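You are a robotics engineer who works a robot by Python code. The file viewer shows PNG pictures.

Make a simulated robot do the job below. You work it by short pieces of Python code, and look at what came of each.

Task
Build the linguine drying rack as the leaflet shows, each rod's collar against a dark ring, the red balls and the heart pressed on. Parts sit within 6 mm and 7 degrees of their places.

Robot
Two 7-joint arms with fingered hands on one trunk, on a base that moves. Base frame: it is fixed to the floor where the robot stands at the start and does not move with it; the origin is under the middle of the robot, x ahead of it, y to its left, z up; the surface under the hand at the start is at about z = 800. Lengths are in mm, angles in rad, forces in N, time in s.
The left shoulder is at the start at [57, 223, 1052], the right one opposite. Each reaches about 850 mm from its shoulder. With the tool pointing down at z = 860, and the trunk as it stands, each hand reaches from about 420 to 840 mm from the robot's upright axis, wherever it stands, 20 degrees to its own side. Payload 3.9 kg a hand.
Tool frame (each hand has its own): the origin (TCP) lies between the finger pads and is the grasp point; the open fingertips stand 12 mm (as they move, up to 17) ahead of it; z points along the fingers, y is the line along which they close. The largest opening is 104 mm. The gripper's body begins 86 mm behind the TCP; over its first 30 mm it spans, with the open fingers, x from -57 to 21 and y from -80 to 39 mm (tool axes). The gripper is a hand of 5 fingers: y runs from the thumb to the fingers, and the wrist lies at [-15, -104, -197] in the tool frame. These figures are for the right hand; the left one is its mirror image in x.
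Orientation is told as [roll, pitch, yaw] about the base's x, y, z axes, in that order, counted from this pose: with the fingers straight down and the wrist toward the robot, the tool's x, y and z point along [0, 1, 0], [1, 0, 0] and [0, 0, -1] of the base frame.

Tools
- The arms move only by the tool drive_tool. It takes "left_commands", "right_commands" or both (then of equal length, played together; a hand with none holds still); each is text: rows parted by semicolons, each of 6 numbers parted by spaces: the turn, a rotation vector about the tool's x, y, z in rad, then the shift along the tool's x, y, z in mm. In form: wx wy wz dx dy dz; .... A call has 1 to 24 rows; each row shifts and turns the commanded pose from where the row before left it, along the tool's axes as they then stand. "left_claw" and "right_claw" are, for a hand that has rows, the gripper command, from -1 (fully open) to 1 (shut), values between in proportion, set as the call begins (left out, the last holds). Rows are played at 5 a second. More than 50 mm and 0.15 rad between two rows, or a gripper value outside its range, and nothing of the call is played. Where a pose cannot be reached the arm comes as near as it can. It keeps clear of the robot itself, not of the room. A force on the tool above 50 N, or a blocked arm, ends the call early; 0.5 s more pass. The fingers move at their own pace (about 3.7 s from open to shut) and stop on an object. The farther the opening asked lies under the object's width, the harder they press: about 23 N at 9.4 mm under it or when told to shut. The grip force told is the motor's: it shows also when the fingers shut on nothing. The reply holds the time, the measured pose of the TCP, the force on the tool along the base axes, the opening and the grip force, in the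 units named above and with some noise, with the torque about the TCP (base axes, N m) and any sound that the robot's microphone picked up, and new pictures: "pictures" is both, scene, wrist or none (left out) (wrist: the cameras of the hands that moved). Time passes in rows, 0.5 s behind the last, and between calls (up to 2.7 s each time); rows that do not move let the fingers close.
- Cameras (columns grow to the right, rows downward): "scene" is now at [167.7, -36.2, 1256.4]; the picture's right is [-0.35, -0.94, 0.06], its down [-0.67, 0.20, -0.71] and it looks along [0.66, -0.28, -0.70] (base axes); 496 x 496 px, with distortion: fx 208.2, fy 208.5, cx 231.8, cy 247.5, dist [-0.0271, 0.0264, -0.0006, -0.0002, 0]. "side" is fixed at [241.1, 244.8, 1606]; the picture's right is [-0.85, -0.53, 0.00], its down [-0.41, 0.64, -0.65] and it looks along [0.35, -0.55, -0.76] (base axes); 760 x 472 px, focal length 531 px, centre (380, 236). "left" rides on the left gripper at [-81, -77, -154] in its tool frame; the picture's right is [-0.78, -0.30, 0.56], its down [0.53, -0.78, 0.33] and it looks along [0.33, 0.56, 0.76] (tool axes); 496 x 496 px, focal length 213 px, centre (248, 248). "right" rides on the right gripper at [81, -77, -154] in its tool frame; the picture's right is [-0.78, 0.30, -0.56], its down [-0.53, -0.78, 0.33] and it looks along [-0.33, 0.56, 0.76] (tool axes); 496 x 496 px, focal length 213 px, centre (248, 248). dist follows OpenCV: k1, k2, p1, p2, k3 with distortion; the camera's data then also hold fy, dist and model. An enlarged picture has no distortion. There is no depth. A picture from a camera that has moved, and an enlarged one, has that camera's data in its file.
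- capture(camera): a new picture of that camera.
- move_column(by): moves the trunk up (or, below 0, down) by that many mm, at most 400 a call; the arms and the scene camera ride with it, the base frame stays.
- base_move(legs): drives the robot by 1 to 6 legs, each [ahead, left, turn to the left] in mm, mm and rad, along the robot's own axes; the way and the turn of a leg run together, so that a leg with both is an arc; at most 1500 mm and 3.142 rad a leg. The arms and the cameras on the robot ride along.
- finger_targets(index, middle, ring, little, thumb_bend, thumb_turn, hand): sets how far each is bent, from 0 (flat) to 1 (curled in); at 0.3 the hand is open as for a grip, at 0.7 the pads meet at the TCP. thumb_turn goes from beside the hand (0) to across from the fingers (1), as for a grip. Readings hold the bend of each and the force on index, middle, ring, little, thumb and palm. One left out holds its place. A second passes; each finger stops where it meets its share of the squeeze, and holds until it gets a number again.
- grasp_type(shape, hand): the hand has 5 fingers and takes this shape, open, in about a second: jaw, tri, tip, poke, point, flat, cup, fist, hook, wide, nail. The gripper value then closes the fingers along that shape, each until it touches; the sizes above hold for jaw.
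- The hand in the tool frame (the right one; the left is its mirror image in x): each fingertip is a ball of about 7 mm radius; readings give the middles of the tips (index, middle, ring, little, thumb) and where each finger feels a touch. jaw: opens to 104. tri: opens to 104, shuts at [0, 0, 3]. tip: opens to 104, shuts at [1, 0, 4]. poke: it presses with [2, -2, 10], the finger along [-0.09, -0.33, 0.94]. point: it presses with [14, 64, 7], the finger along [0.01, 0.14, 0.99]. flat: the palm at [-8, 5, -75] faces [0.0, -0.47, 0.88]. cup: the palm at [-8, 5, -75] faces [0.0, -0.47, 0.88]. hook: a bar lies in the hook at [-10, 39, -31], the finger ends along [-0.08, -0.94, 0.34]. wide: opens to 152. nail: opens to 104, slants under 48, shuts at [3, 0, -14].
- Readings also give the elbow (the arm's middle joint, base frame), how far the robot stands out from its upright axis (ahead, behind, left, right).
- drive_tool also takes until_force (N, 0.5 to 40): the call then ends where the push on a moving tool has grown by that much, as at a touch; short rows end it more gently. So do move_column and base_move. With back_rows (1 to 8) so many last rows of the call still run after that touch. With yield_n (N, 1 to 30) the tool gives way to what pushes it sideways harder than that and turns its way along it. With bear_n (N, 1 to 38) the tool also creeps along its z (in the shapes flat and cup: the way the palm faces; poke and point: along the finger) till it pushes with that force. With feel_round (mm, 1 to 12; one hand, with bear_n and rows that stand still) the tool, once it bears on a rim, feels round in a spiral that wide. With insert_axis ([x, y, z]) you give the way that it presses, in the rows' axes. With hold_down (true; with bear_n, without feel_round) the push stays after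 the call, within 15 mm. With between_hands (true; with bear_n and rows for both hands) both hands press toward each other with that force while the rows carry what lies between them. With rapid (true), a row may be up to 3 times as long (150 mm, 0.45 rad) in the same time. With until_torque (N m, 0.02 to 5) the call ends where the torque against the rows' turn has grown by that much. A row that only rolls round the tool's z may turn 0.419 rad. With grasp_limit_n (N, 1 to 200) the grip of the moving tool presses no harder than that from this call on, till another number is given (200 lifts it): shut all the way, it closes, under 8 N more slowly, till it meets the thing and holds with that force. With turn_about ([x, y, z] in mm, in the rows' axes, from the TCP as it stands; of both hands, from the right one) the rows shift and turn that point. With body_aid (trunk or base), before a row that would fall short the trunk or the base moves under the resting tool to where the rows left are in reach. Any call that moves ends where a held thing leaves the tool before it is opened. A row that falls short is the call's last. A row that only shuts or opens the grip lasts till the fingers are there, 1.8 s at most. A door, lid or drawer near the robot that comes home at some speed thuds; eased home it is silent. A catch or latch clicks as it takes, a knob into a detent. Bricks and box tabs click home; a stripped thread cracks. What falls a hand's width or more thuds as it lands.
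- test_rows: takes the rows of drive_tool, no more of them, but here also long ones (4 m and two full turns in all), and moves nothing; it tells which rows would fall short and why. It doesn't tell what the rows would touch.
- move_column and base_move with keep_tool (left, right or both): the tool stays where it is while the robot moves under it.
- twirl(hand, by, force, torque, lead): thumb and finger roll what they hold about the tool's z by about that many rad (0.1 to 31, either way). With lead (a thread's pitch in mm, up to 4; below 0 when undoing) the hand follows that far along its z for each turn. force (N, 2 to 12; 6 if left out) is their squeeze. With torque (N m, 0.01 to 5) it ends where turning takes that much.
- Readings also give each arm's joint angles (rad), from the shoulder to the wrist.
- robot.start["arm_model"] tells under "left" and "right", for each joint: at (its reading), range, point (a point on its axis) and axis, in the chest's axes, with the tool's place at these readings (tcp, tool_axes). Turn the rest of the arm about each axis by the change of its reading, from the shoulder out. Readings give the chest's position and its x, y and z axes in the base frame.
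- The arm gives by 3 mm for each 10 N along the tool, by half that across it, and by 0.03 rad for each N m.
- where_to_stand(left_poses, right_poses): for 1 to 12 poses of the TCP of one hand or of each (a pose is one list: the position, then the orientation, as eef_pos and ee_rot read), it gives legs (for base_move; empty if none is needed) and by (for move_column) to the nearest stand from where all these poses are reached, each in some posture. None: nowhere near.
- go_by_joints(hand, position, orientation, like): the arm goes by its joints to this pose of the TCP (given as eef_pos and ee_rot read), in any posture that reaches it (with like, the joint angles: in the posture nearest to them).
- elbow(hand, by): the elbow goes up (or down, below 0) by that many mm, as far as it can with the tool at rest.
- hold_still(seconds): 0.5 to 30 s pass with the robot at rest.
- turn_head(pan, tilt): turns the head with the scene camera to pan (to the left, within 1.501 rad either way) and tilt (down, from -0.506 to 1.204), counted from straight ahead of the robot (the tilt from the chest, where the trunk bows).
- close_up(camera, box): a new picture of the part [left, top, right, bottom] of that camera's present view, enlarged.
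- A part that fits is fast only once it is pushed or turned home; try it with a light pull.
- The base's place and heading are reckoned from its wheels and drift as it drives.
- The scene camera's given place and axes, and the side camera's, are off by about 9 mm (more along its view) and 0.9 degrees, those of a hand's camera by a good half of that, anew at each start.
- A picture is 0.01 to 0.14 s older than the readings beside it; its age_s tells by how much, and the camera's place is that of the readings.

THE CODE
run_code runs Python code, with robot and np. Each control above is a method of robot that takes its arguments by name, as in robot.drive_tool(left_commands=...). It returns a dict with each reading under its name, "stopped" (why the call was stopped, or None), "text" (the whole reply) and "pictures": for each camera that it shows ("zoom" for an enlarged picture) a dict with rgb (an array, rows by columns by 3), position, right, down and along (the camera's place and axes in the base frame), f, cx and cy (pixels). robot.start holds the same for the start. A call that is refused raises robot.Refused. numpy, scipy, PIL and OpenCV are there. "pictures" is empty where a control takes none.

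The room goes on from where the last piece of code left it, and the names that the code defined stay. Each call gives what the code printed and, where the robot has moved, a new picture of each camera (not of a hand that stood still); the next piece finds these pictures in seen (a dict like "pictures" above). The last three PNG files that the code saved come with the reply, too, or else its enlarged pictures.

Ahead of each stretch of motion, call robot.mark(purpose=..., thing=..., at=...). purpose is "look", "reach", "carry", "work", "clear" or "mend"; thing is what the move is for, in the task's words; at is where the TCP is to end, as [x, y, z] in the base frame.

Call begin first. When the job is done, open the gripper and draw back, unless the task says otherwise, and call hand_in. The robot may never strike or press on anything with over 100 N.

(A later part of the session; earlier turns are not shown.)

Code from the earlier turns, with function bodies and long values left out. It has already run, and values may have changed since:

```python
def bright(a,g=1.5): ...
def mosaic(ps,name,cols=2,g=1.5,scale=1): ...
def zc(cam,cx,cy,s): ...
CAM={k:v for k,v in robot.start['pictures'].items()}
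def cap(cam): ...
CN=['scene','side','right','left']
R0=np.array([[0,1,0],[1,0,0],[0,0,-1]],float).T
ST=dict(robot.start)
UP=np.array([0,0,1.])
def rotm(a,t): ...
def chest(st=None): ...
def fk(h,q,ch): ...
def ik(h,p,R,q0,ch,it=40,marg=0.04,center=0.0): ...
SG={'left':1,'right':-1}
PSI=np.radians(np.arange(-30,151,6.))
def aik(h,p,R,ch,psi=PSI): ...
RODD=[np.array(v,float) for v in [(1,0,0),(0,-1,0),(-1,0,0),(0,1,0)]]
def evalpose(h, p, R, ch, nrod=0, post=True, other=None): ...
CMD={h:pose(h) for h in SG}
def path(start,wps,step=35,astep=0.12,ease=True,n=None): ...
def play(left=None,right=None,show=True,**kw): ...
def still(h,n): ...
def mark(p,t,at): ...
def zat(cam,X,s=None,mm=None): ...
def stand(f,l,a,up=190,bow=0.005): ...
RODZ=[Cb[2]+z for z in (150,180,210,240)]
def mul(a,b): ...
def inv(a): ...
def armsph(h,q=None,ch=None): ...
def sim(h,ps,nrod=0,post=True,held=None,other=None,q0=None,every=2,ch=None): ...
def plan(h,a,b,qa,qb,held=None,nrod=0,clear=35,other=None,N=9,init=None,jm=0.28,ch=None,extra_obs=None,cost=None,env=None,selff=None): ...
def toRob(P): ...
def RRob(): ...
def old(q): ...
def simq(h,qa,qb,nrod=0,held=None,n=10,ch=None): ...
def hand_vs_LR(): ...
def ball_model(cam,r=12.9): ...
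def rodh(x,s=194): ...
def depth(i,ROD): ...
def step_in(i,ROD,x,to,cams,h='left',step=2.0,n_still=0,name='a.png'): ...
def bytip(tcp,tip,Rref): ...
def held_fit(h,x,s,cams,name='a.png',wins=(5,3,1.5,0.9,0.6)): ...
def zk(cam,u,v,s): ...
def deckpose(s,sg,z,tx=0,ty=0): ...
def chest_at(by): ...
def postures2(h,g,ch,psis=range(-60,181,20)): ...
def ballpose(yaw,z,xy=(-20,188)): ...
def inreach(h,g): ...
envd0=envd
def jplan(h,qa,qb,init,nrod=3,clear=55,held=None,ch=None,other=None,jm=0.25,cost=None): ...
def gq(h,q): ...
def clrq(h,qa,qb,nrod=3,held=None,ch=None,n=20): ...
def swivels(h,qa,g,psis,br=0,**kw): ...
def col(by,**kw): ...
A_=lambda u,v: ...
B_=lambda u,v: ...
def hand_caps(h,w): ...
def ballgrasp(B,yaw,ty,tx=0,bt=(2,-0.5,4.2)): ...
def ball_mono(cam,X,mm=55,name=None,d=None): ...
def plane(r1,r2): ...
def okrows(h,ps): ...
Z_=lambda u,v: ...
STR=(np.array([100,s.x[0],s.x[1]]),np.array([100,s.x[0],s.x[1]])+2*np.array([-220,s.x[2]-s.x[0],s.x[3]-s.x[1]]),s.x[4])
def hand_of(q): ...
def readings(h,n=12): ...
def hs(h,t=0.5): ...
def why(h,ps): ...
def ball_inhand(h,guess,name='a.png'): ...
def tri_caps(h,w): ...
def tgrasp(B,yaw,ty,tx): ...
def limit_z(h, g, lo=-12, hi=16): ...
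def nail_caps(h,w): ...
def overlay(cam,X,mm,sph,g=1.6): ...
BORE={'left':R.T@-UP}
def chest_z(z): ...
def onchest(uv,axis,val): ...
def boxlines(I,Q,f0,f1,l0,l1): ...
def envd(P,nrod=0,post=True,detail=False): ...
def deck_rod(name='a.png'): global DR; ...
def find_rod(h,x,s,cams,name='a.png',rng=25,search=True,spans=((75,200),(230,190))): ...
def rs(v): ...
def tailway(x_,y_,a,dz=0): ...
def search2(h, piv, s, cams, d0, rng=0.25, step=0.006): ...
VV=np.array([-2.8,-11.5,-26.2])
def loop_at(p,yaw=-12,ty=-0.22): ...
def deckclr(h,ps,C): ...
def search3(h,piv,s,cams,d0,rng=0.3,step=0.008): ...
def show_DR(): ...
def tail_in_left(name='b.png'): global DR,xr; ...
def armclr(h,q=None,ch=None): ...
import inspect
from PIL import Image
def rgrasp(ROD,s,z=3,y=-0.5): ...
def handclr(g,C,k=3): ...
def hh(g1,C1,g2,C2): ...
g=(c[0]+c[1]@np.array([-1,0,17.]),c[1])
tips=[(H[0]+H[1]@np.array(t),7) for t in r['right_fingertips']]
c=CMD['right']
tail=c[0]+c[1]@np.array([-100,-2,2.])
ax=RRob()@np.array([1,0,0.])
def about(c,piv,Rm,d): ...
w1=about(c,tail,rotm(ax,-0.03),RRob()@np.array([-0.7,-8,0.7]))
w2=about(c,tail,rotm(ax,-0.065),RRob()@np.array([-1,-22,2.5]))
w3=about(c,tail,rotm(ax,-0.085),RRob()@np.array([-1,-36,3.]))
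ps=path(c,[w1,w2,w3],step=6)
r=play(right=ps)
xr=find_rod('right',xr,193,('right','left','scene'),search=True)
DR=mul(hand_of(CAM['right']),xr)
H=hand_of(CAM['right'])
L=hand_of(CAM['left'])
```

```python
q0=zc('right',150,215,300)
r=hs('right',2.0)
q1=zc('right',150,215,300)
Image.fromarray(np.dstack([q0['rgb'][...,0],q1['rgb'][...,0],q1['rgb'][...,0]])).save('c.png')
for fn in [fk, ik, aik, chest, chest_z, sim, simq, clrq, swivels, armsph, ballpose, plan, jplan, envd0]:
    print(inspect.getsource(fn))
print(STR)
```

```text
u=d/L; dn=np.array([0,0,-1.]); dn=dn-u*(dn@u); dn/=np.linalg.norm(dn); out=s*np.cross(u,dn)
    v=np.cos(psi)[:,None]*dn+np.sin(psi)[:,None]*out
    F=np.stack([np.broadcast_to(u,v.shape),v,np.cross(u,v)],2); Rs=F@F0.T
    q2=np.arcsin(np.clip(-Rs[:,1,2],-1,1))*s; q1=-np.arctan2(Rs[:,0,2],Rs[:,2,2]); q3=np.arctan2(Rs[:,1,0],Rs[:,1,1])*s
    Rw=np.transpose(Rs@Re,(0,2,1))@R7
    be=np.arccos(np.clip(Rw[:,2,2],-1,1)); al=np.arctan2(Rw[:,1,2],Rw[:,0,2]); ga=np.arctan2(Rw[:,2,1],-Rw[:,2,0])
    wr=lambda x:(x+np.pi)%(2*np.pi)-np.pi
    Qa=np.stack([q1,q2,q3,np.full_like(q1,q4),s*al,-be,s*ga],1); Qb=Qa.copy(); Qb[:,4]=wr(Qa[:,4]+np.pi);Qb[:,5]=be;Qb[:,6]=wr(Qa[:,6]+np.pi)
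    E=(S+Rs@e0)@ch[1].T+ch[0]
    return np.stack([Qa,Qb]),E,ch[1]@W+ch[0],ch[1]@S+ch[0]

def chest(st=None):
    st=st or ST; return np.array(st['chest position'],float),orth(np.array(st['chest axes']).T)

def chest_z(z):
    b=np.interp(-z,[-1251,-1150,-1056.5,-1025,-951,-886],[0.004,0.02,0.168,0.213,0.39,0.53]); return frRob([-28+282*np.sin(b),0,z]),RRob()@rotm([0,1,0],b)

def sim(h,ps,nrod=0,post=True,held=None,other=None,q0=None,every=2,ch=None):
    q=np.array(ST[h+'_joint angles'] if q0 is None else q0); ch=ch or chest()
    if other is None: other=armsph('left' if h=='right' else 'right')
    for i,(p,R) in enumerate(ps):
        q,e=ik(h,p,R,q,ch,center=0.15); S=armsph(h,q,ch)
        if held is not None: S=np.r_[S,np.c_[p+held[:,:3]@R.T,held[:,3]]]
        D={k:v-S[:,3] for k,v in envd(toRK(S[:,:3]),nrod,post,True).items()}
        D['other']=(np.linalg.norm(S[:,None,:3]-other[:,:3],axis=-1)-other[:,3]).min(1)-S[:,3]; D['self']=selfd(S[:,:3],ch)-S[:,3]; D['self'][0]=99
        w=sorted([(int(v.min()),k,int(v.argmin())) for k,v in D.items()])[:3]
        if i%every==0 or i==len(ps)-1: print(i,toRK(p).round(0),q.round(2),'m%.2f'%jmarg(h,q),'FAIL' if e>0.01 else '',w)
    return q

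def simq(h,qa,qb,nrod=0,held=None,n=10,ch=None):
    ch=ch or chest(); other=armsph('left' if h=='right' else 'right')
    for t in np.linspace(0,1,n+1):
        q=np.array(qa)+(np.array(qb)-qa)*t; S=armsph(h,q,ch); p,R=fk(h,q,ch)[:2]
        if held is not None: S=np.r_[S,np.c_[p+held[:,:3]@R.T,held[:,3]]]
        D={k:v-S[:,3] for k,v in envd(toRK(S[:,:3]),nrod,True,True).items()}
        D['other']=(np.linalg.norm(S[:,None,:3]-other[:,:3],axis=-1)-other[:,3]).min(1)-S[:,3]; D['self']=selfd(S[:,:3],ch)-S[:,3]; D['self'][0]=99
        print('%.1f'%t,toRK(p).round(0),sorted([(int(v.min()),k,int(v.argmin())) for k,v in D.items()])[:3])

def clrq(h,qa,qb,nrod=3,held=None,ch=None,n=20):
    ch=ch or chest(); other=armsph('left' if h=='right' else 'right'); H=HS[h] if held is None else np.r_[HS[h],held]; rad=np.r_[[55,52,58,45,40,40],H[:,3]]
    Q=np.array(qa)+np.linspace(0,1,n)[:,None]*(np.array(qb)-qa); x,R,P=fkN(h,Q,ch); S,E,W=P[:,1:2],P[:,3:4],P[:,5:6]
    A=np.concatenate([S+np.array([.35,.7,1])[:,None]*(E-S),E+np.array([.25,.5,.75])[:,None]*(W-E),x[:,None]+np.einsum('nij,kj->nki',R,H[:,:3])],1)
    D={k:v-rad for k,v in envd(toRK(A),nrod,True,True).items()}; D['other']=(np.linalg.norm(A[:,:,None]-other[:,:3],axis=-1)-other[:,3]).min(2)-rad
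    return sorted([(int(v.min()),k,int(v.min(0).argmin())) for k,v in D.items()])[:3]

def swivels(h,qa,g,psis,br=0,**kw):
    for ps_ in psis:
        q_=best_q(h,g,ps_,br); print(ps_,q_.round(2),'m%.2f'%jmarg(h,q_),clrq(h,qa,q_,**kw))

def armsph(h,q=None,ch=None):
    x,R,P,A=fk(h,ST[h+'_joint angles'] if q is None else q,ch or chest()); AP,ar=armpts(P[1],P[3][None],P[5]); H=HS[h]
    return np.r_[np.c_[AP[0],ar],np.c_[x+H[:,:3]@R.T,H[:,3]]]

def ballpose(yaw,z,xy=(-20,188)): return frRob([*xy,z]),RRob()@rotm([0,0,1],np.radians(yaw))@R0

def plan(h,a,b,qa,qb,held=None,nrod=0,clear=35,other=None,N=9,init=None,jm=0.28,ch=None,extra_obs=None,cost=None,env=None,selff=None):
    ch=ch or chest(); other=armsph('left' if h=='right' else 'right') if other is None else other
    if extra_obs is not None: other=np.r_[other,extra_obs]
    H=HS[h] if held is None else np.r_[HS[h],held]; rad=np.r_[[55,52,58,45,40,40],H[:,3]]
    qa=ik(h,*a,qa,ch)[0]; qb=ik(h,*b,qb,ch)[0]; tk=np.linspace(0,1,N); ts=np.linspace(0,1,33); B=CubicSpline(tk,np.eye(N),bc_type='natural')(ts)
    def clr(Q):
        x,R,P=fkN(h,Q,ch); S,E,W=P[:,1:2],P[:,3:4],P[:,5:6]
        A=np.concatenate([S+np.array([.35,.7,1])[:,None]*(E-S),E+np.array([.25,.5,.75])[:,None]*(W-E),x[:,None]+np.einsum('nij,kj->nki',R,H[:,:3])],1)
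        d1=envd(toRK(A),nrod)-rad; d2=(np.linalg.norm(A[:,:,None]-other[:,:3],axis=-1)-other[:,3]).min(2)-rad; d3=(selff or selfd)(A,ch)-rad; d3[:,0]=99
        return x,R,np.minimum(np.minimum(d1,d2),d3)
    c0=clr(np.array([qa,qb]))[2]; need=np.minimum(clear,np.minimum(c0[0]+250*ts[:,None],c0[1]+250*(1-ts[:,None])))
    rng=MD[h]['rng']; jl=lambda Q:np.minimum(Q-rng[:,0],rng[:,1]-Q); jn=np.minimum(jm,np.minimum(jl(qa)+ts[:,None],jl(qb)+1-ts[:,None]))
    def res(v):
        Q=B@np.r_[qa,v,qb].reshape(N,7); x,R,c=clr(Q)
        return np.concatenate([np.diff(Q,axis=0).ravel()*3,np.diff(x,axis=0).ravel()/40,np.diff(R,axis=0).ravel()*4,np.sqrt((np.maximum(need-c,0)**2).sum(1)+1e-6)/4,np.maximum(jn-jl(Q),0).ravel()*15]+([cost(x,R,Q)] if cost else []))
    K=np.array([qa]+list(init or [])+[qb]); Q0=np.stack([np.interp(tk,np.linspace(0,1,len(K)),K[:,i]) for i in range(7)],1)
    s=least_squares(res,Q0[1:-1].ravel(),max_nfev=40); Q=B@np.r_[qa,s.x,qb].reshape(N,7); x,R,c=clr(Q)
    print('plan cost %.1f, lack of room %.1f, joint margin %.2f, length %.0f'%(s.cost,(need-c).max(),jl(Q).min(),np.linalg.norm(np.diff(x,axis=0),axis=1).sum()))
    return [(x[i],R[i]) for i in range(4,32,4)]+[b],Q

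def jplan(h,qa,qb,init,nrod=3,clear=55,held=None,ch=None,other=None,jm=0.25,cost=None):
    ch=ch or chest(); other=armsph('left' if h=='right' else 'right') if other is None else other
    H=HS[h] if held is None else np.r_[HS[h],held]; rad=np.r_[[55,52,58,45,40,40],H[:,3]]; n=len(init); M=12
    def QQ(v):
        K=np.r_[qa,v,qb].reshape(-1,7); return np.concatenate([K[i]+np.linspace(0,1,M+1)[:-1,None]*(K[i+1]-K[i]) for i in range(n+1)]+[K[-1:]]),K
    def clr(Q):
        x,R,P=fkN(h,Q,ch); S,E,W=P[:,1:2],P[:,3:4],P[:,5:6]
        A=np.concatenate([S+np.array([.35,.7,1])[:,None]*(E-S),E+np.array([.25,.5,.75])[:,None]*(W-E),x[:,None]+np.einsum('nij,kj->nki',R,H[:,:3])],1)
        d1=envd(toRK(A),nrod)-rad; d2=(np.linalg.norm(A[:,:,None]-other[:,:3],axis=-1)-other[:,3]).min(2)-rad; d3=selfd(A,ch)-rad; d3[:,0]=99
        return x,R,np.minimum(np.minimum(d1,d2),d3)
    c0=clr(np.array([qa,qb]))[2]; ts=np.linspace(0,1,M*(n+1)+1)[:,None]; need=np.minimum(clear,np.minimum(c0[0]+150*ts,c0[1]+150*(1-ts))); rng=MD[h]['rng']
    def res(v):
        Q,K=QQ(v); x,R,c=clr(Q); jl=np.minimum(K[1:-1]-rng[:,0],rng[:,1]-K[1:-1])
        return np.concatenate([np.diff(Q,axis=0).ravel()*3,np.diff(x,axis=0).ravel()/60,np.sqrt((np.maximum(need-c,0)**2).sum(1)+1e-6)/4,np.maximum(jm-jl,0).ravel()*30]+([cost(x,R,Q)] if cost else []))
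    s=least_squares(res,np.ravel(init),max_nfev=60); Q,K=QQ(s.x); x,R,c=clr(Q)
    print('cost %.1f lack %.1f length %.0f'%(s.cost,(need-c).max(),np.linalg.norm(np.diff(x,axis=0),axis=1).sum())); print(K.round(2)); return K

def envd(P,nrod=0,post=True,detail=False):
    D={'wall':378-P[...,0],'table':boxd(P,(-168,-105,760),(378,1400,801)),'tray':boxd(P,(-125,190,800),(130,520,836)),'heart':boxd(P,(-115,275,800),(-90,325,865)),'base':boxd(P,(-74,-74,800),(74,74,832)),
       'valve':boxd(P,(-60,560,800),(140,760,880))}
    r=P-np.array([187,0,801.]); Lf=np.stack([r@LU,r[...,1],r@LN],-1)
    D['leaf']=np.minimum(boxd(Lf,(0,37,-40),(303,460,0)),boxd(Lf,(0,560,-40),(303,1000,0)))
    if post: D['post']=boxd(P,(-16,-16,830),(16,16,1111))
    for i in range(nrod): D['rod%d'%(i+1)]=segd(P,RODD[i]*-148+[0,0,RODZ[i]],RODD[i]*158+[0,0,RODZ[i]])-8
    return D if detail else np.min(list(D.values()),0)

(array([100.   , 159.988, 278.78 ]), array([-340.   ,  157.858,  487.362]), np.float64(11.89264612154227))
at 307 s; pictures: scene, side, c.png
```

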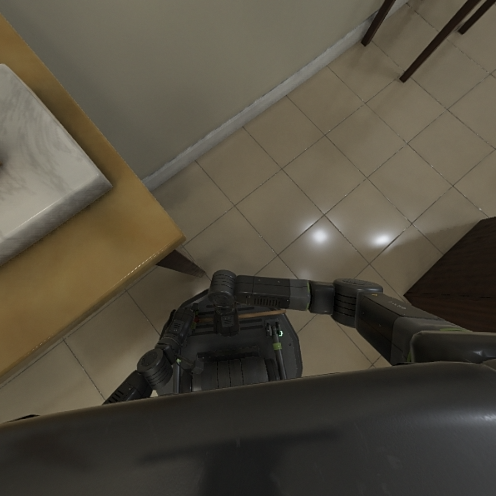

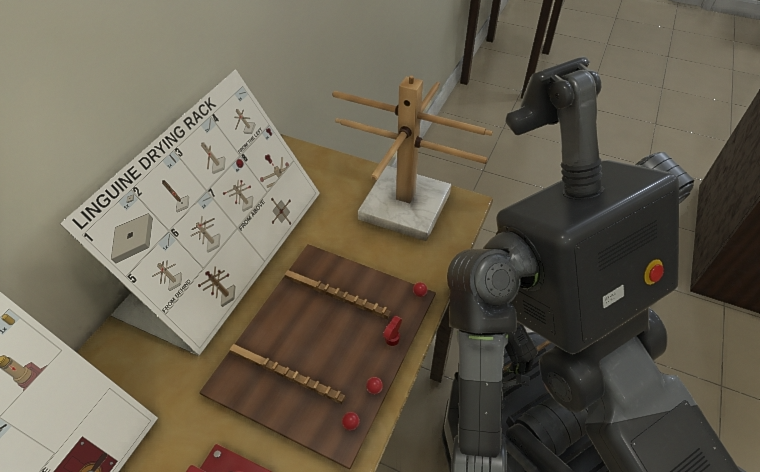

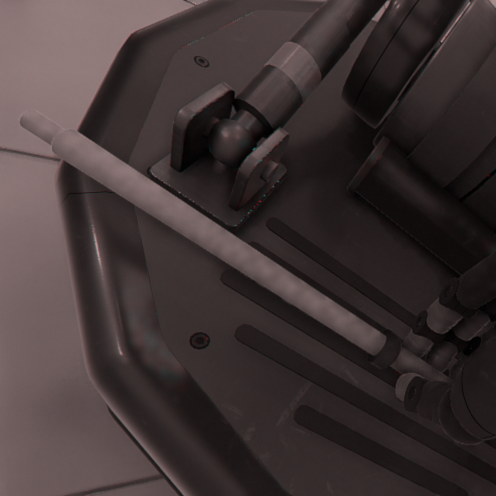

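```python
import time
print(RODD,RODZ,np.degrees(PSI[[0,1,-1]]),ST['trunk travel left (down, up)'],ST['stands out'])
def frame_from(b,d,roll):
    # rotation that takes tool vector b to world vector d; roll 0: tool y as near to up as possible... general reference
    b=np.asarray(b,float)/np.linalg.norm(b); d=np.asarray(d,float); y=np.array([0,1.,0]); y=y-b*(y@b); y/=np.linalg.norm(y)
    u=UP if abs(d[2])<0.9 else np.array([1.,0,0]); u=u-d*(u@d); u/=np.linalg.norm(u)
    return rotm(d,roll)@np.c_[d,u,np.cross(d,u)]@np.c_[b,y,np.cross(b,y)].T
BC={'left':np.array([-2.6,0,-11.2]),'right':np.array([2.6,0,-11.2])}
def bvec(h,beta): return np.array([-SG[h]*np.sin(beta),0,np.cos(beta)])  # beta>0: bore toward the index side
def ballR(h,b,d,roll,X): R=frame_from(b,d,roll); return np.asarray(X,float)-R@BC[h],R
ROLL=np.radians(np.arange(-180,180,20))
def best_roll(h,fn,ch,nrod=4,rolls=ROLL):
    o=[]
    for ro in rolls:
        sc=np.min([evalpose(h,*g,ch,nrod)[0] for g in fn(ro)],0); o.append(sc)
    o=np.array(o); i=np.unravel_index(o.argmax(),o.shape); return o.max(),int(round(np.degrees(rolls[i[0]]))),i[1],int(round(np.degrees(PSI[i[2]])))
def f_ball(h,i,b): return lambda ro:[ballR(h,b,-RODD[i],ro,RODD[i]*a+[0,0,RODZ[i]]) for a in (165,)]
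def f_pick(h,X,b): return lambda ro:[ballR(h,b,-UP,ro,X)]
def f_back(h,i,sgn=1,ss=(45,)):
    # sgn 1: index side toward the post
    return lambda ro:[(-RODD[i]*s+[0,0,RODZ[i]],frame_from([-SG[h]*sgn,0,0],RODD[i],ro)) for s in ss]
B1,B2,B4=[np.array(v) for v in ((-93.7,464.8,820),(-103.8,398.7,820),(-106.4,197.5,820))]
t=time.time(); ch=stand(-443,60,-0.61)
print(SG,best_roll('right',f_back('right',3,1,(41,229)),ch,3),best_roll('left',f_ball('left',3,BORE['left']),ch),time.time()-t)
```

```text
[array([1., 0., 0.]), array([ 0., -1.,  0.]), array([-1.,  0.,  0.]), array([0., 1., 0.])] [np.float64(979.8155771292373), np.float64(1009.8155771292373), np.float64(1039.8155771292372), np.float64(1069.8155771292372)] [-30. -24. 150.] [-30.0, 362.0] [319.0, 462.0, 431.0, 355.0]
{'left': 1, 'right': -1} (np.float64(1.4208292445487878), 80, np.int64(0), 42) (np.float64(1.970380655616717), 100, np.int64(1), 72) 0.032242774963378906
at 307 s; pictures: none, as the robot has not moved
```

```python
OPS={'A':('right',f_back('right',3,1,(41,229)),3),'B':('left',f_ball('left',3,BORE['left']),4)}
BET=(-0.4,0,0.4,0.8)
for be in BET:
    OPS['C r %.1f'%be]=('right',f_ball('right',1,bvec('right',be)),4)
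    for h in ('left','right'):
        OPS['D %s %.1f'%(h[0],be)]=(h,f_ball(h,2,bvec(h,be)),4)
        OPS['E %s %.1f'%(h[0],be)]=(h,f_ball(h,0,bvec(h,be)),4)
t=time.time(); RES={}
for f_ in (-400,-480,-560,-640):
    for l_ in (-200,-100,0,100,200,300):
        for a_ in (-0.6,-0.3,0,0.3,0.6):
            ch=stand(f_,l_,a_); RES[f_,l_,a_]={k:best_roll(h,fn,ch,nr,ROLL[::1]) for k,(h,fn,nr) in OPS.items()}
print(time.time()-t)
for st,R_ in RES.items():
    g=lambda p:max((v[0],k) for k,v in R_.items() if k.startswith(p))
    print(st,' '.join('%s:%.1f'%(g(p)[1],g(p)[0]) for p in ('A','B','C','D l','D r','E l','E r') if g(p)[0]>0.3))
```

```text
21.906847953796387
(-400, -200, -0.6) B:2.0 C r 0.0:2.0 E l 0.8:0.4
(-400, -200, -0.3) A:0.4 B:2.0 C r 0.0:2.0 D l 0.8:1.5
(-400, -200, 0) A:1.3 B:2.0 C r 0.0:2.0 D l 0.8:1.7
(-400, -200, 0.3) A:1.7 B:2.0 C r 0.0:2.0 D l 0.8:1.7
(-400, -200, 0.6) A:1.7 B:2.0 C r 0.0:2.0 D l 0.4:2.0 D r 0.8:0.8
(-400, -100, -0.6) A:0.5 B:1.6 C r 0.0:2.0 E l 0.8:0.4
(-400, -100, -0.3) A:1.4 B:2.0 C r 0.0:2.0 D l 0.8:0.4
(-400, -100, 0) A:1.7 B:2.0 C r 0.0:2.0 D l 0.8:0.7
(-400, -100, 0.3) A:1.7 B:2.0 C r 0.0:2.0 D l 0.8:1.2
(-400, -100, 0.6) A:1.6 B:2.0 C r 0.0:2.0 D l 0.8:1.8 D r 0.8:0.8 E r 0.8:0.4
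(-400, 0, -0.6) A:1.4 B:1.8 C r 0.0:2.0 D r 0.8:0.6 E l 0.8:0.4
(-400, 0, -0.3) A:1.6 B:2.0 C r 0.0:2.0
(-400, 0, 0) A:1.7 B:2.0 C r 0.0:2.0
(-400, 0, 0.3) A:1.7 B:2.0 C r 0.0:2.0
(-400, 0, 0.6) A:0.6 B:2.0 C r 0.0:2.0 D l 0.8:0.6 E r 0.8:0.4
(-400, 100, -0.6) A:1.4 B:2.0 C r 0.0:2.0 D l 0.8:0.8 D r 0.8:1.8
(-400, 100, -0.3) A:1.7 B:2.0 C r 0.0:2.0 D r 0.8:1.2
(-400, 100, 0) A:1.7 B:2.0 C r 0.0:2.0 D r 0.8:0.7
(-400, 100, 0.3) A:1.1 B:2.0 C r 0.0:2.0 D r 0.8:0.4
(-400, 100, 0.6) A:0.6 B:2.0 C r 0.0:2.0 E r 0.8:0.4
(-400, 200, -0.6) A:1.4 B:2.0 C r 0.0:2.0 D l 0.8:0.8 D r 0.4:2.0
(-400, 200, -0.3) A:1.7 B:2.0 C r 0.0:2.0 D r 0.8:1.7
(-400, 200, 0) A:1.7 B:2.0 C r 0.0:2.0 D r 0.8:1.7
(-400, 200, 0.3) A:0.8 B:2.0 C r 0.0:2.0 D r 0.8:1.5
(-400, 200, 0.6) A:0.6 B:2.0 C r 0.0:2.0 E r 0.8:0.4
(-400, 300, -0.6) A:1.4 B:2.0 C r 0.8:1.9 D l 0.8:1.0 D r 0.0:2.0
(-400, 300, -0.3) A:1.4 B:2.0 C r 0.0:2.0 D r 0.0:2.0
(-400, 300, 0) A:1.6 B:2.0 C r 0.0:2.0 D r 0.4:2.0
(-400, 300, 0.3) A:1.1 B:2.0 C r 0.0:2.0 D r 0.8:1.1
(-400, 300, 0.6) A:0.6 B:1.6 C r 0.4:2.0 D r 0.8:0.4 E r 0.8:0.4
(-480, -200, -0.6) B:2.0 C r -0.4:2.0 D l 0.8:1.3
(-480, -200, -0.3) B:2.0 C r 0.0:2.0 D l 0.8:1.7 D r 0.8:0.3
(-480, -200, 0) A:1.3 B:2.0 C r 0.0:2.0 D l 0.4:1.9 D r 0.8:0.8
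(-480, -200, 0.3) A:1.7 B:2.0 C r 0.0:2.0 D l 0.0:2.0 D r 0.8:1.5
(-480, -200, 0.6) A:1.7 B:2.0 C r 0.0:2.0 D l 0.0:2.0 D r 0.8:1.9
(-480, -100, -0.6) A:0.5 B:2.0 C r 0.0:2.0 D l 0.8:1.5 D r 0.8:0.9
(-480, -100, -0.3) A:1.4 B:2.0 C r 0.0:2.0 D l 0.8:1.6 D r 0.8:1.0
(-480, -100, 0) A:1.4 B:2.0 C r 0.0:2.0 D l 0.8:1.7 D r 0.8:0.8
(-480, -100, 0.3) A:1.7 B:2.0 C r 0.0:2.0 D l 0.8:1.8 D r 0.8:1.4
(-480, -100, 0.6) A:1.7 B:2.0 C r 0.0:2.0 D l 0.4:2.0 D r 0.8:1.4
(-480, 0, -0.6) A:1.4 B:2.0 C r 0.0:2.0 D l 0.8:1.3 D r 0.8:1.9
(-480, 0, -0.3) A:1.4 B:2.0 C r 0.0:2.0 D l 0.8:1.2 D r 0.8:1.7
(-480, 0, 0) A:1.7 B:2.0 C r 0.0:2.0 D l 0.8:1.0 D r 0.8:1.0
(-480, 0, 0.3) A:1.7 B:2.0 C r 0.0:2.0 D l 0.8:1.7 D r 0.8:1.2
(-480, 0, 0.6) A:0.8 B:2.0 C r 0.0:2.0 D l 0.8:1.9 D r 0.8:1.3
(-480, 100, -0.6) A:1.4 B:2.0 C r 0.0:2.0 D l 0.8:1.4 D r 0.4:2.0
(-480, 100, -0.3) A:1.4 B:2.0 C r 0.0:2.0 D l 0.8:1.4 D r 0.8:1.8
(-480, 100, 0) A:1.7 B:2.0 C r 0.0:2.0 D l 0.8:0.8 D r 0.8:1.7
(-480, 100, 0.3) A:1.7 B:2.0 C r 0.0:2.0 D l 0.8:1.0 D r 0.8:1.6
(-480, 100, 0.6) A:0.6 B:2.0 C r 0.0:2.0 D l 0.8:0.9 D r 0.8:1.5
(-480, 200, -0.6) A:1.4 B:2.0 C r 0.8:1.9 D l 0.8:1.9 D r 0.0:2.0
(-480, 200, -0.3) A:1.4 B:2.0 C r 0.0:2.0 D l 0.8:1.5 D r 0.0:2.0
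(-480, 200, 0) A:1.7 B:2.0 C r 0.0:2.0 D l 0.8:0.8 D r 0.4:1.9
(-480, 200, 0.3) A:1.5 B:2.0 C r 0.0:2.0 D l 0.8:0.3 D r 0.8:1.7
(-480, 200, 0.6) A:0.7 B:2.0 C r 0.0:2.0 D r 0.8:1.3
(-480, 300, -0.6) A:1.4 B:2.0 D l 0.4:2.0 D r 0.0:2.0
(-480, 300, -0.3) A:1.4 B:2.0 C r 0.8:1.9 D l 0.8:1.7 D r 0.0:2.0
(-480, 300, 0) A:1.4 B:2.0 C r 0.0:2.0 D l 0.8:1.0 D r 0.0:2.0
(-480, 300, 0.3) A:1.4 B:2.0 C r 0.0:2.0 D l 0.8:0.4 D r 0.8:1.9
(-480, 300, 0.6) A:0.9 B:0.9 C r 0.0:2.0 D r 0.8:1.1
(-560, -200, -0.6) B:2.0 C r 0.8:1.0 D l 0.4:1.8 D r 0.8:0.8
(-560, -200, -0.3) B:2.0 C r 0.0:2.0 D l 0.4:2.0 D r 0.8:1.8
(-560, -200, 0) A:1.3 B:2.0 C r 0.0:2.0 D l 0.0:2.0 D r -0.4:2.0
(-560, -200, 0.3) A:1.4 B:2.0 C r 0.0:2.0 D l 0.0:2.0 D r 0.0:2.0
(-560, -200, 0.6) A:1.7 C r 0.0:2.0 D l 0.0:2.0 D r 0.0:2.0
(-560, -100, -0.6) B:2.0 C r 0.8:1.9 D l 0.8:1.7 D r 0.8:1.9
(-560, -100, -0.3) A:1.3 B:2.0 C r 0.0:2.0 D l -0.4:2.0 D r -0.4:2.0
(-560, -100, 0) A:1.4 B:2.0 C r 0.0:2.0 D l 0.0:2.0 D r -0.4:2.0
(-560, -100, 0.3) A:1.4 B:2.0 C r 0.0:2.0 D l 0.0:2.0 D r -0.4:2.0
(-560, -100, 0.6) A:1.7 B:1.4 C r 0.0:2.0 D l 0.0:2.0 D r 0.8:1.8
(-560, 0, -0.6) A:1.3 B:2.0 C r -0.4:2.0 D l 0.8:1.7 D r 0.0:2.0
(-560, 0, -0.3) A:1.4 B:2.0 C r 0.0:2.0 D l 0.8:1.7 D r 0.0:2.0
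(-560, 0, 0) A:1.4 B:2.0 C r 0.0:2.0 D l -0.4:2.0 D r -0.4:2.0
(-560, 0, 0.3) A:1.7 B:2.0 C r 0.0:2.0 D l 0.0:2.0 D r 0.8:1.7
(-560, 0, 0.6) A:1.4 B:2.0 C r 0.0:2.0 D l 0.0:2.0 D r 0.8:1.7
(-560, 100, -0.6) A:1.4 B:2.0 C r 0.8:1.8 D l 0.8:1.8 D r 0.0:2.0
(-560, 100, -0.3) A:1.4 B:2.0 C r 0.4:2.0 D l -0.4:2.0 D r 0.0:2.0
(-560, 100, 0) A:1.4 B:2.0 C r 0.0:2.0 D l -0.4:2.0 D r 0.0:2.0
(-560, 100, 0.3) A:1.7 B:2.0 C r 0.0:2.0 D l -0.4:2.0 D r -0.4:2.0
(-560, 100, 0.6) A:1.2 B:2.0 C r 0.0:2.0 D l 0.8:1.9 D r 0.8:1.7
(-560, 200, -0.6) A:1.4 B:2.0 D l 0.0:2.0 D r 0.0:2.0
(-560, 200, -0.3) A:1.4 B:2.0 C r 0.8:1.9 D l 0.0:2.0 D r 0.0:2.0
(-560, 200, 0) A:1.4 B:2.0 C r 0.0:2.0 D l -0.4:2.0 D r 0.0:2.0
(-560, 200, 0.3) A:1.4 B:2.0 C r 0.0:2.0 D l 0.8:1.8 D r 0.4:2.0
(-560, 200, 0.6) A:1.4 B:1.1 C r 0.0:2.0 D l 0.8:0.8 D r 0.4:1.8
(-560, 300, -0.6) A:1.4 B:2.0 D l 0.0:2.0 D r 0.0:2.0
(-560, 300, -0.3) A:1.4 B:2.0 D l -0.4:2.0 D r 0.0:2.0
(-560, 300, 0) A:1.4 B:2.0 C r 0.8:1.9 D l 0.8:1.4 D r 0.0:2.0
(-560, 300, 0.3) A:1.4 B:1.7 C r -0.4:2.0 D r 0.0:2.0
(-560, 300, 0.6) A:1.4 C r 0.4:2.0 D r 0.8:1.9
(-640, -200, -0.6) B:2.0 D l 0.0:2.0
(-640, -200, -0.3) B:2.0 C r 0.8:1.8 D l 0.0:2.0 D r 0.8:1.4
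(-640, -200, 0) A:1.0 B:2.0 C r 0.0:2.0 D l 0.0:2.0 D r 0.0:2.0
(-640, -200, 0.3) A:1.4 C r 0.0:2.0 D l 0.0:2.0 D r 0.0:2.0
(-640, -200, 0.6) A:1.4 C r 0.0:2.0 D l 0.0:2.0 D r 0.0:2.0
(-640, -100, -0.6) B:2.0 D l 0.0:2.0 D r 0.8:1.4
(-640, -100, -0.3) A:0.8 B:2.0 C r -0.4:2.0 D l 0.0:2.0 D r 0.0:2.0
(-640, -100, 0) A:1.4 B:2.0 C r 0.0:2.0 D l 0.0:2.0 D r 0.0:2.0
(-640, -100, 0.3) A:1.4 B:0.9 C r 0.0:2.0 D l 0.0:2.0 D r 0.0:2.0
(-640, -100, 0.6) A:1.4 C r 0.0:2.0 D l 0.0:2.0 D r 0.0:2.0
(-640, 0, -0.6) A:0.4 B:2.0 D l 0.0:2.0 D r 0.0:2.0
(-640, 0, -0.3) A:1.4 B:2.0 C r 0.8:1.9 D l 0.0:2.0 D r 0.0:2.0
(-640, 0, 0) A:1.4 B:2.0 C r 0.0:2.0 D l 0.0:2.0 D r 0.0:2.0
(-640, 0, 0.3) A:1.4 B:2.0 C r 0.0:2.0 D l 0.0:2.0 D r 0.0:2.0
(-640, 0, 0.6) A:1.5 C r 0.0:2.0 D l 0.0:2.0 D r 0.0:2.0
(-640, 100, -0.6) A:1.3 B:2.0 D l 0.0:2.0 D r 0.0:2.0
(-640, 100, -0.3) A:1.4 B:2.0 C r 0.8:1.7 D l 0.0:2.0 D r 0.0:2.0
(-640, 100, 0) A:1.4 B:2.0 C r 0.4:2.0 D l 0.0:2.0 D r 0.0:2.0
(-640, 100, 0.3) A:1.4 B:2.0 C r 0.0:2.0 D l 0.0:2.0 D r 0.0:2.0
(-640, 100, 0.6) A:1.4 C r 0.0:2.0 D l 0.8:1.4 D r 0.0:2.0
(-640, 200, -0.6) A:1.3 B:2.0 D l 0.0:2.0 D r 0.0:2.0
(-640, 200, -0.3) A:1.4 B:2.0 D l 0.0:2.0 D r 0.0:2.0
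(-640, 200, 0) A:1.4 B:2.0 C r 0.8:1.9 D l 0.0:2.0 D r 0.0:2.0
(-640, 200, 0.3) A:1.4 B:1.9 C r 0.4:2.0 D l 0.8:1.4 D r 0.0:2.0
(-640, 200, 0.6) A:1.4 C r 0.0:2.0 D r 0.0:2.0
(-640, 300, -0.6) B:2.0 D l 0.0:2.0 D r 0.0:2.0
(-640, 300, -0.3) A:1.4 B:2.0 D l 0.4:2.0 D r 0.0:2.0
(-640, 300, 0) A:1.4 B:2.0 D l 0.8:1.3 D r 0.0:2.0
(-640, 300, 0.3) A:1.4 B:0.5 C r 0.8:1.8 D r 0.0:2.0
(-640, 300, 0.6) A:1.4 C r 0.8:1.9 D r 0.0:2.0
at 307 s; pictures: none, as the robot has not moved
```

```python
HRT=np.array([-97,306.5,845.])
def f_heart(h,X,yaw0):
    return lambda ro:[(X,rotm([0,0,1],yaw0)@R0@rotm([0,1,0],ro))]
fm=lambda v:'%.1f(%d,%d,%d)'%v
for st in ((-500,100,0),(-540,100,0),(-540,160,0),(-540,100,0.3),(-540,50,0.2),(-580,100,0.1),(-520,200,-0.1),(-540,120,-0.3)):
    ch=stand(*st); print(st)
    print('  A',fm(best_roll(*OPS['A'][:2],ch,3)),'B',fm(best_roll(*OPS['B'][:2],ch,4)))
    for h in ('left','right'):
        print('  ',h,'pick b4',[fm(best_roll(h,f_pick(h,B4,bvec(h,be)),ch)) for be in (0,0.4,0.8)],'b2',[fm(best_roll(h,f_pick(h,B2,bvec(h,be)),ch)) for be in (-0.4,0,0.4,0.8)],'b1',[fm(best_roll(h,f_pick(h,B1,bvec(h,be)),ch)) for be in (-0.4,0,0.4,.8)])
        print('      C',[fm(best_roll(h,f_ball(h,1,bvec(h,be)),ch)) for be in BET],'D',[fm(best_roll(h,f_ball(h,2,bvec(h,be)),ch)) for be in BET])
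        print('      back2',[fm(best_roll(h,f_back(h,1,sg,(s,)),ch)) for sg,s in ((1,45),(-1,85))],'back3',[fm(best_roll(h,f_back(h,2,sg,(s,)),ch)) for sg,s in ((1,45),(-1,85))],'heart',fm(best_roll(h,f_heart(h,HRT,-0.11),ch,4,np.array([0.]))),fm(best_roll(h,f_heart(h,np.array([0,0,1140.]),0),ch,4,np.array([0.]))))
```

```text
.0(-180,0,-30)', '-9.0(-180,0,-30)'] D ['0.8(-20,0,42)', '0.2(-20,0,36)', '0.4(20,0,42)', '1.3(60,0,60)']
      back2 ['1.0(-120,0,54)', '1.2(140,0,66)'] back3 ['1.0(-60,0,18)', '1.2(140,0,54)'] heart 1.8(0,0,18) 2.1(0,0,96)
   right pick b4 ['1.4(-20,0,36)', '1.5(-60,0,36)', '1.3(-80,0,30)'] b2 ['0.4(-20,0,60)', '-0.1(-60,0,66)', '0.2(-100,0,66)', '0.8(-120,0,54)'] b1 ['-1.7(-20,0,60)', '-9.0(-180,0,-30)', '-9.0(-180,0,-30)', '-0.9(-120,0,60)']
      C ['2.0(80,0,0)', '2.0(40,0,12)', '2.0(120,0,24)', '1.9(120,0,42)'] D ['1.3(-20,0,12)', '0.9(-60,0,18)', '1.1(-80,0,36)', '1.7(-100,0,18)']
      back2 ['1.2(140,0,66)', '1.2(-140,0,84)'] back3 ['1.3(120,0,66)', '1.4(-120,0,84)'] heart 0.3(0,0,60) 3.0(0,0,96)
(-540, 100, 0)
  A 1.4(120,0,78) B 2.0(140,1,48)
   left pick b4 ['1.6(100,0,18)', '1.6(20,0,24)', '1.6(20,0,30)'] b2 ['1.5(-100,1,96)', '1.6(-140,1,108)', '1.5(120,0,36)', '1.4(100,0,0)'] b1 ['1.4(-100,0,12)', '1.6(-180,1,114)', '1.5(-120,0,120)', '1.2(100,0,-6)']
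      C ['-9.0(-180,0,-30)', '-9.0(-180,0,-30)', '-9.0(-180,0,-30)', '-9.0(-180,0,-30)'] D ['1.8(0,0,54)', '1.2(0,0,48)', '1.4(40,0,54)', '1.9(-140,0,102)']
      back2 ['1.0(-120,0,42)', '1.2(140,0,60)'] back3 ['1.0(-60,0,6)', '0.7(-180,0,-18)'] heart 1.8(0,0,18) 1.9(0,0,96)
   right pick b4 ['1.6(-20,0,42)', '1.5(-60,0,42)', '1.3(-80,0,36)'] b2 ['0.1(-20,0,66)', '-0.7(-40,0,66)', '-0.3(-100,0,66)', '0.5(-120,0,66)'] b1 ['-9.0(-180,0,-30)', '-9.0(-180,0,-30)', '-9.0(-180,0,-30)', '-9.0(-180,0,-30)']
      C ['2.0(80,0,-18)', '2.0(160,0,36)', '2.0(120,0,18)', '1.9(120,0,36)'] D ['2.0(0,0,42)', '1.6(-40,0,30)', '1.9(-80,0,42)', '1.8(-120,0,18)']
      back2 ['1.2(140,0,66)', '1.1(0,0,24)'] back3 ['1.3(120,0,54)', '1.4(-120,0,78)'] heart 0.2(0,0,66) 3.0(0,0,96)
(-540, 160, 0)
  A 1.4(120,0,78) B 2.0(140,1,42)
   left pick b4 ['1.6(100,0,18)', '1.6(20,0,30)', '1.6(20,0,42)'] b2 ['1.5(-100,1,102)', '1.6(-140,1,108)', '1.5(120,0,30)', '1.4(100,0,6)'] b1 ['1.4(-100,1,96)', '1.6(-180,1,108)', '1.5(-120,0,120)', '1.2(100,0,-6)']
      C ['-9.0(-180,0,-30)', '-9.0(-180,0,-30)', '-9.0(-180,0,-30)', '-9.0(-180,0,-30)'] D ['1.8(0,0,60)', '1.2(20,0,60)', '1.4(60,0,60)', '1.9(160,0,42)']
      back2 ['0.9(-60,0,30)', '1.2(140,0,60)'] back3 ['0.0(-60,0,-30)', '-9.0(-180,0,-30)'] heart 1.8(0,0,18) 0.9(0,0,96)
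   right pick b4 ['1.6(-20,0,36)', '1.5(-60,0,30)', '1.3(-80,0,24)'] b2 ['1.0(-40,0,42)', '0.8(-60,0,66)', '1.0(-100,0,66)', '1.4(-100,0,60)'] b1 ['-0.1(-20,0,66)', '-1.2(-40,0,66)', '-0.6(-80,0,66)', '0.2(-120,0,66)']
      C ['2.0(100,0,-18)', '2.0(160,0,42)', '2.0(120,0,24)', '1.9(120,0,42)'] D ['2.0(-20,0,66)', '2.0(-20,0,36)', '2.0(-60,0,48)', '1.8(-120,0,24)']
      back2 ['1.2(140,0,66)', '1.1(0,0,18)'] back3 ['1.3(120,0,60)', '1.4(-120,0,78)'] heart 1.2(0,0,60) 3.0(0,0,90)
(-540, 100, 0.3)
  A 1.7(140,0,108) B 2.0(140,0,90)
   left pick b4 ['1.6(100,0,24)', '1.6(20,0,36)', '1.6(20,0,54)'] b2 ['1.5(-100,1,90)', '1.6(-120,1,102)', '1.5(120,0,30)', '1.4(100,0,0)'] b1 ['1.4(-100,0,18)', '1.6(-120,0,96)', '1.5(-80,0,90)', '1.2(100,0,-24)']
      C ['-9.0(-180,0,-30)', '-9.0(-180,0,-30)', '-9.0(-180,0,-30)', '-9.0(-180,0,-30)'] D ['1.8(60,0,42)', '1.0(80,0,36)', '1.3(120,0,36)', '1.9(160,0,42)']
      back2 ['0.9(-60,0,42)', '1.2(160,0,66)'] back3 ['-9.0(-180,0,-30)', '-9.0(-180,0,-30)'] heart 1.8(0,0,24) 0.0(0,0,102)
   right pick b4 ['1.6(40,0,114)', '1.5(-60,0,24)', '1.3(-80,0,24)'] b2 ['1.1(-60,0,24)', '1.3(-60,0,108)', '1.4(-100,0,108)', '1.3(-100,0,114)'] b1 ['0.6(-20,0,72)', '-0.4(-60,0,48)', '0.2(-100,0,72)', '1.0(-120,0,54)']
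      C ['2.0(80,0,-6)', '2.0(40,0,18)', '2.0(120,0,30)', '1.9(120,0,42)'] D ['1.5(0,0,36)', '1.2(-40,0,24)', '1.3(-80,0,42)', '1.7(-100,0,78)']
      back2 ['1.2(140,0,72)', '1.2(-140,0,84)'] back3 ['1.3(120,0,66)', '1.4(-120,0,90)'] heart 1.5(0,0,102) 2.7(0,0,96)
(-540, 50, 0.2)
  A 1.7(140,0,114) B 2.0(140,0,90)
   left pick b4 ['1.6(100,0,18)', '1.6(20,0,24)', '1.6(20,0,36)'] b2 ['1.5(-100,0,18)', '1.6(-140,1,108)', '1.5(120,0,36)', '1.4(100,0,-12)'] b1 ['1.4(-100,0,12)', '1.6(-120,0,96)', '1.5(-80,0,-6)', '1.2(100,0,-12)']
      C ['-9.0(-180,0,-30)', '-9.0(-180,0,-30)', '-9.0(-180,0,-30)', '-9.0(-180,0,-30)'] D ['2.0(20,0,48)', '1.4(80,0,42)', '1.6(120,0,42)', '1.9(-140,0,90)']
      back2 ['0.9(-60,0,24)', '1.2(140,0,54)'] back3 ['-9.0(-180,0,-30)', '-9.0(-180,0,-30)'] heart 1.8(0,0,18) 1.5(0,0,96)
   right pick b4 ['1.4(-20,0,36)', '1.5(-40,0,42)', '1.3(-80,0,30)'] b2 ['0.3(-20,0,66)', '-0.6(-60,0,72)', '-0.1(-100,0,72)', '0.8(-120,0,66)'] b1 ['-9.0(-180,0,-30)', '-9.0(-180,0,-30)', '-9.0(-180,0,-30)', '-9.0(-180,0,-30)']
      C ['2.0(80,0,0)', '2.0(40,0,0)', '2.0(120,0,18)', '1.9(120,0,42)'] D ['1.6(-20,0,30)', '1.0(20,0,42)', '1.2(-20,0,48)', '1.7(-100,0,54)']
      back2 ['1.2(140,0,66)', '1.1(0,0,24)'] back3 ['1.3(120,0,66)', '1.4(-120,0,84)'] heart 0.3(0,0,72) 3.0(0,0,102)
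(-580, 100, 0.1)
  A 1.4(120,0,72) B 2.0(140,0,90)
   left pick b4 ['1.6(100,0,12)', '1.6(20,0,30)', '1.6(20,0,42)'] b2 ['1.5(-100,0,18)', '1.6(-140,1,114)', '1.5(120,0,30)', '1.4(100,0,-6)'] b1 ['1.4(-100,0,12)', '1.6(-120,0,96)', '1.5(-80,0,-6)', '1.2(100,0,-24)']
      C ['-9.0(-180,0,-30)', '-9.0(-180,0,-30)', '-9.0(-180,0,-30)', '-9.0(-180,0,-30)'] D ['2.0(80,0,42)', '2.0(60,0,48)', '2.0(140,0,42)', '1.9(160,0,36)']
      back2 ['0.9(-60,0,24)', '1.2(140,0,54)'] back3 ['-9.0(-180,0,-30)', '-9.0(-180,0,-30)'] heart 1.8(0,0,18) 0.9(0,0,96)
   right pick b4 ['1.6(-20,0,36)', '1.5(-60,0,36)', '1.3(-80,0,30)'] b2 ['0.4(-20,0,72)', '-0.6(-40,0,72)', '-0.1(-80,0,72)', '0.7(-120,0,72)'] b1 ['-9.0(-180,0,-30)', '-9.0(-180,0,-30)', '-9.0(-180,0,-30)', '-9.0(-180,0,-30)']
      C ['2.0(100,0,-30)', '2.0(160,0,36)', '2.0(120,0,18)', '1.9(120,0,36)'] D ['2.0(-20,0,48)', '2.0(-20,0,36)', '2.0(-80,0,42)', '1.8(-120,0,18)']
      back2 ['1.2(140,0,60)', '1.1(0,0,24)'] back3 ['1.0(60,0,-18)', '0.9(-140,0,-30)'] heart 0.5(0,0,72) 3.0(0,0,90)
(-520, 200, -0.1)
  A 1.4(120,0,72) B 2.0(100,1,72)
   left pick b4 ['1.6(100,0,24)', '1.6(20,0,30)', '1.5(20,0,108)'] b2 ['1.5(-100,1,108)', '1.6(-140,1,108)', '1.5(120,0,24)', '1.4(100,0,12)'] b1 ['1.4(-100,1,102)', '1.6(-180,0,96)', '1.5(-120,0,114)', '1.2(100,0,6)']
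      C ['-9.0(-180,0,-30)', '-9.0(-180,0,-30)', '-9.0(-180,0,-30)', '-9.0(-180,0,-30)'] D ['1.5(0,0,60)', '1.1(20,0,66)', '1.2(-180,0,72)', '1.9(-180,0,48)']
      back2 ['0.9(-60,0,30)', '1.2(140,0,66)'] back3 ['1.0(-60,0,12)', '1.1(-180,0,18)'] heart 1.8(0,0,18) 1.0(0,0,96)
   right pick b4 ['1.6(-20,0,30)', '1.5(-60,0,30)', '1.3(-80,0,24)'] b2 ['1.0(-40,0,42)', '1.1(-60,0,66)', '1.3(-100,0,60)', '1.4(-100,0,54)'] b1 ['0.3(-20,0,60)', '-0.3(-60,0,66)', '-0.0(-100,0,66)', '0.7(-120,0,60)']
      C ['2.0(100,0,-12)', '2.0(160,0,54)', '2.0(120,0,30)', '1.9(120,0,48)'] D ['2.0(-20,0,24)', '2.0(-20,0,48)', '2.0(-80,0,72)', '1.8(-140,0,18)']
      back2 ['1.2(140,0,60)', '1.1(0,0,18)'] back3 ['1.3(120,0,66)', '1.4(-120,0,78)'] heart 1.4(0,0,54) 3.0(0,0,84)
(-540, 120, -0.3)
  A 1.4(80,0,18) B 2.0(100,1,84)
   left pick b4 ['1.6(100,0,24)', '1.6(20,0,18)', '1.6(20,0,24)'] b2 ['1.5(-100,1,108)', '1.6(-140,1,108)', '1.5(120,0,42)', '1.4(100,0,12)'] b1 ['1.4(-100,0,12)', '1.6(-180,1,102)', '1.5(-120,0,114)', '1.2(100,0,6)']
      C ['-9.0(-180,0,-30)', '-9.0(-180,0,-30)', '-9.0(-180,0,-30)', '-9.0(-180,0,-30)'] D ['1.9(140,0,114)', '1.6(160,0,120)', '1.8(40,0,48)', '1.9(-140,0,108)']
      back2 ['1.2(-140,0,78)', '1.2(140,0,72)'] back3 ['1.0(-60,0,24)', '1.2(140,0,42)'] heart 1.8(0,0,18) 3.0(0,0,114)
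   right pick b4 ['1.5(-20,0,60)', '1.5(-60,0,54)', '1.3(-80,0,48)'] b2 ['-1.5(-20,0,54)', '-9.0(-180,0,-30)', '-9.0(-180,0,-30)', '-0.9(-100,0,48)'] b1 ['-9.0(-180,0,-30)', '-9.0(-180,0,-30)', '-9.0(-180,0,-30)', '-9.0(-180,0,-30)']
      C ['2.0(140,0,-6)', '2.0(120,0,-12)', '2.0(100,0,-12)', '1.9(40,0,6)'] D ['2.0(-20,0,54)', '2.0(-60,0,42)', '2.0(-80,0,48)', '1.9(-140,0,54)']
      back2 ['1.2(140,0,48)', '1.1(0,0,42)'] back3 ['-9.0(-180,0,-30)', '-9.0(-180,0,-30)'] heart -1.0(0,0,54) 3.0(0,0,84)
at 307 s; pictures: none, as the robot has not moved
```

```python
for f_,l_ in ((-440,-100),(-420,-250),(-350,-350),(-250,-420),(-150,-450),(-50,-450),(-150,-520),(-50,-520)):
    for a_ in (0.3,0.6,0.9,1.2,1.5):
        ch=stand(f_,l_,a_)
        e=[best_roll('right',f_ball('right',0,bvec('right',be)),ch) for be in BET]
        if max(v[0] for v in e)>0.3:
            print((f_,l_,a_),'E r',[fm(v) for v in e],'back1 l',fm(best_roll('left',f_back('left',0,1),ch)),'| D l',[fm(best_roll('left',f_ball('left',2,bvec('left',be)),ch)) for be in (0,0.4)],'back3 r',fm(best_roll('right',f_back('right',2,1),ch)))
```

```text
(-440, -100, 0.9) E r ['-0.1(-180,0,66)', '-9.0(-180,0,-30)', '-9.0(-180,0,-30)', '0.4(60,0,30)'] back1 l 0.7(-160,0,54) | D l ['1.9(80,0,48)', '2.0(100,0,72)'] back3 r 1.3(120,0,72)
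(-440, -100, 1.2) E r ['-0.1(-180,0,60)', '-0.7(-180,0,84)', '-0.5(80,0,36)', '0.4(40,0,42)'] back1 l -1.1(-160,0,78) | D l ['1.4(80,0,30)', '1.2(80,0,66)'] back3 r 1.3(120,0,72)
(-440, -100, 1.5) E r ['-0.1(-180,0,72)', '-0.7(-180,0,84)', '-0.5(80,0,54)', '0.4(40,0,66)'] back1 l -3.2(-120,0,72) | D l ['1.0(80,0,36)', '0.8(80,0,36)'] back3 r 1.0(60,0,48)
(-420, -250, 1.2) E r ['-0.1(-180,0,36)', '-9.0(-180,0,-30)', '-0.5(100,0,-30)', '0.4(40,0,-6)'] back1 l -0.5(-120,0,84) | D l ['2.0(0,1,36)', '2.0(140,0,78)'] back3 r 1.3(120,0,72)
(-420, -250, 1.5) E r ['-0.1(-180,0,48)', '-0.7(-180,0,66)', '-0.5(60,0,12)', '0.4(20,0,30)'] back1 l -2.4(-100,0,72) | D l ['2.0(-180,0,78)', '2.0(140,0,60)'] back3 r 1.3(120,0,72)
(-350, -350, 0.9) E r ['-9.0(-180,0,-30)', '-9.0(-180,0,-30)', '-9.0(-180,0,-30)', '0.4(60,0,-30)'] back1 l 1.1(-140,0,60) | D l ['2.0(-60,1,42)', '2.0(140,0,60)'] back3 r 1.3(120,0,66)
(-350, -350, 1.2) E r ['-0.1(-180,0,12)', '-0.7(120,0,-30)', '-0.5(80,0,-30)', '0.4(20,0,-30)'] back1 l 0.8(-100,0,66) | D l ['2.0(-80,1,42)', '2.0(140,0,48)'] back3 r 1.3(120,0,72)
(-350, -350, 1.5) E r ['-0.1(-180,0,30)', '-0.7(-180,0,42)', '-0.5(40,0,-18)', '0.4(0,0,30)'] back1 l -0.8(-100,0,78) | D l ['2.0(-180,0,114)', '2.0(140,0,36)'] back3 r 1.3(120,0,72)
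(-250, -420, 0.9) E r ['-0.1(140,0,-30)', '-9.0(-180,0,-30)', '-9.0(-180,0,-30)', '0.4(40,0,-30)'] back1 l 1.1(-140,0,66) | D l ['2.0(-40,0,66)', '2.0(140,0,42)'] back3 r 1.3(120,0,60)
(-250, -420, 1.2) E r ['-0.1(-180,0,-6)', '-0.7(100,0,-30)', '-0.5(40,0,-30)', '0.4(20,0,-30)'] back1 l 1.1(-140,0,66) | D l ['2.0(-180,0,18)', '2.0(140,0,42)'] back3 r 1.3(120,0,72)
(-250, -420, 1.5) E r ['-0.1(-180,0,12)', '-0.7(-180,0,24)', '-0.5(20,0,-30)', '0.4(0,0,-24)'] back1 l 0.8(-100,0,60) | D l ['2.0(-180,0,24)', '2.0(140,0,48)'] back3 r 1.3(120,0,72)
(-150, -450, 0.6) E r ['-9.0(-180,0,-30)', '-9.0(-180,0,-30)', '-9.0(-180,0,-30)', '0.4(60,0,0)'] back1 l 1.2(0,0,18) | D l ['2.0(0,1,42)', '2.0(40,1,42)'] back3 r 1.0(60,0,30)
(-150, -450, 0.9) E r ['-0.1(-180,0,-30)', '-0.7(120,0,-30)', '-0.5(60,0,-30)', '0.4(20,0,-30)'] back1 l 1.2(0,0,24) | D l ['2.0(-60,0,36)', '2.0(140,0,66)'] back3 r 1.0(60,0,24)
(-150, -450, 1.2) E r ['-0.1(-180,0,-18)', '-0.7(-180,0,-24)', '-0.5(20,0,-30)', '0.4(0,0,-30)'] back1 l 1.2(0,0,30) | D l ['2.0(-180,0,30)', '2.0(140,0,66)'] back3 r 1.3(120,0,72)
(-150, -450, 1.5) E r ['-0.1(-180,0,0)', '-0.7(-180,0,12)', '-0.5(0,0,-30)', '0.4(0,0,-30)'] back1 l 1.2(0,0,54) | D l ['2.0(-180,0,30)', '2.0(140,1,84)'] back3 r 1.3(120,0,114)
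(-50, -450, 0.6) E r ['-0.1(-180,0,12)', '-9.0(-180,0,-30)', '-0.5(80,0,-18)', '0.4(20,0,18)'] back1 l 1.1(0,0,12) | D l ['2.0(0,1,48)', '2.0(20,1,60)'] back3 r 1.0(60,0,66)
(-50, -450, 0.9) E r ['-0.1(-180,0,-24)', '-0.7(-180,0,-30)', '-0.5(40,0,-30)', '0.4(0,0,-24)'] back1 l 1.2(0,0,24) | D l ['2.0(-80,0,54)', '2.0(140,1,96)'] back3 r 1.0(60,0,36)
(-50, -450, 1.2) E r ['-0.1(-180,0,-24)', '-0.7(-180,0,-18)', '-0.5(0,0,-30)', '0.4(0,0,-12)'] back1 l 1.2(0,0,24) | D l ['2.0(-180,0,42)', '2.0(140,1,96)'] back3 r 1.3(120,0,72)
(-50, -450, 1.5) E r ['-0.1(-180,0,-12)', '-0.7(-180,0,0)', '-0.5(-20,0,-18)', '0.4(0,0,-6)'] back1 l 1.2(0,0,30) | D l ['2.0(-180,0,36)', '2.0(-140,0,36)'] back3 r 1.3(120,0,132)
(-150, -520, 0.9) E r ['-9.0(-180,0,-30)', '-9.0(-180,0,-30)', '-9.0(-180,0,-30)', '0.4(60,0,-30)'] back1 l 1.2(0,0,12) | D l ['2.0(-180,0,36)', '2.0(140,1,78)'] back3 r 1.0(60,0,24)
(-150, -520, 1.2) E r ['-0.1(-180,0,-30)', '-0.7(100,0,-30)', '-0.5(60,0,-30)', '0.4(20,0,-30)'] back1 l 1.2(0,0,30) | D l ['2.0(-180,0,30)', '2.0(140,1,90)'] back3 r 1.3(120,0,48)
(-150, -520, 1.5) E r ['-0.1(-180,0,-18)', '-0.7(-180,0,-24)', '-0.5(20,0,-30)', '0.4(0,0,-30)'] back1 l 1.2(0,0,60) | D l ['2.0(-180,0,24)', '2.0(-140,0,18)'] back3 r 1.3(120,0,66)
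(-50, -520, 0.9) E r ['-0.1(-180,0,-30)', '-9.0(-180,0,-30)', '-0.5(80,0,-30)', '0.4(20,0,-18)'] back1 l 1.2(0,0,12) | D l ['2.0(-180,0,48)', '2.0(-140,0,42)'] back3 r 1.0(60,0,36)
(-50, -520, 1.2) E r ['-0.1(-180,0,-30)', '-0.7(-180,0,-30)', '-0.5(40,0,-30)', '0.4(0,0,-30)'] back1 l 1.2(0,0,18) | D l ['2.0(-180,0,42)', '2.0(-140,0,36)'] back3 r 1.0(60,0,24)
(-50, -520, 1.5) E r ['-0.1(-180,0,-30)', '-0.7(-180,0,-18)', '-0.5(0,0,-30)', '0.4(0,0,-30)'] back1 l 1.2(0,0,30) | D l ['2.0(-180,0,36)', '2.0(-140,0,30)'] back3 r 1.3(120,0,66)
at 307 s; pictures: none, as the robot has not moved
```

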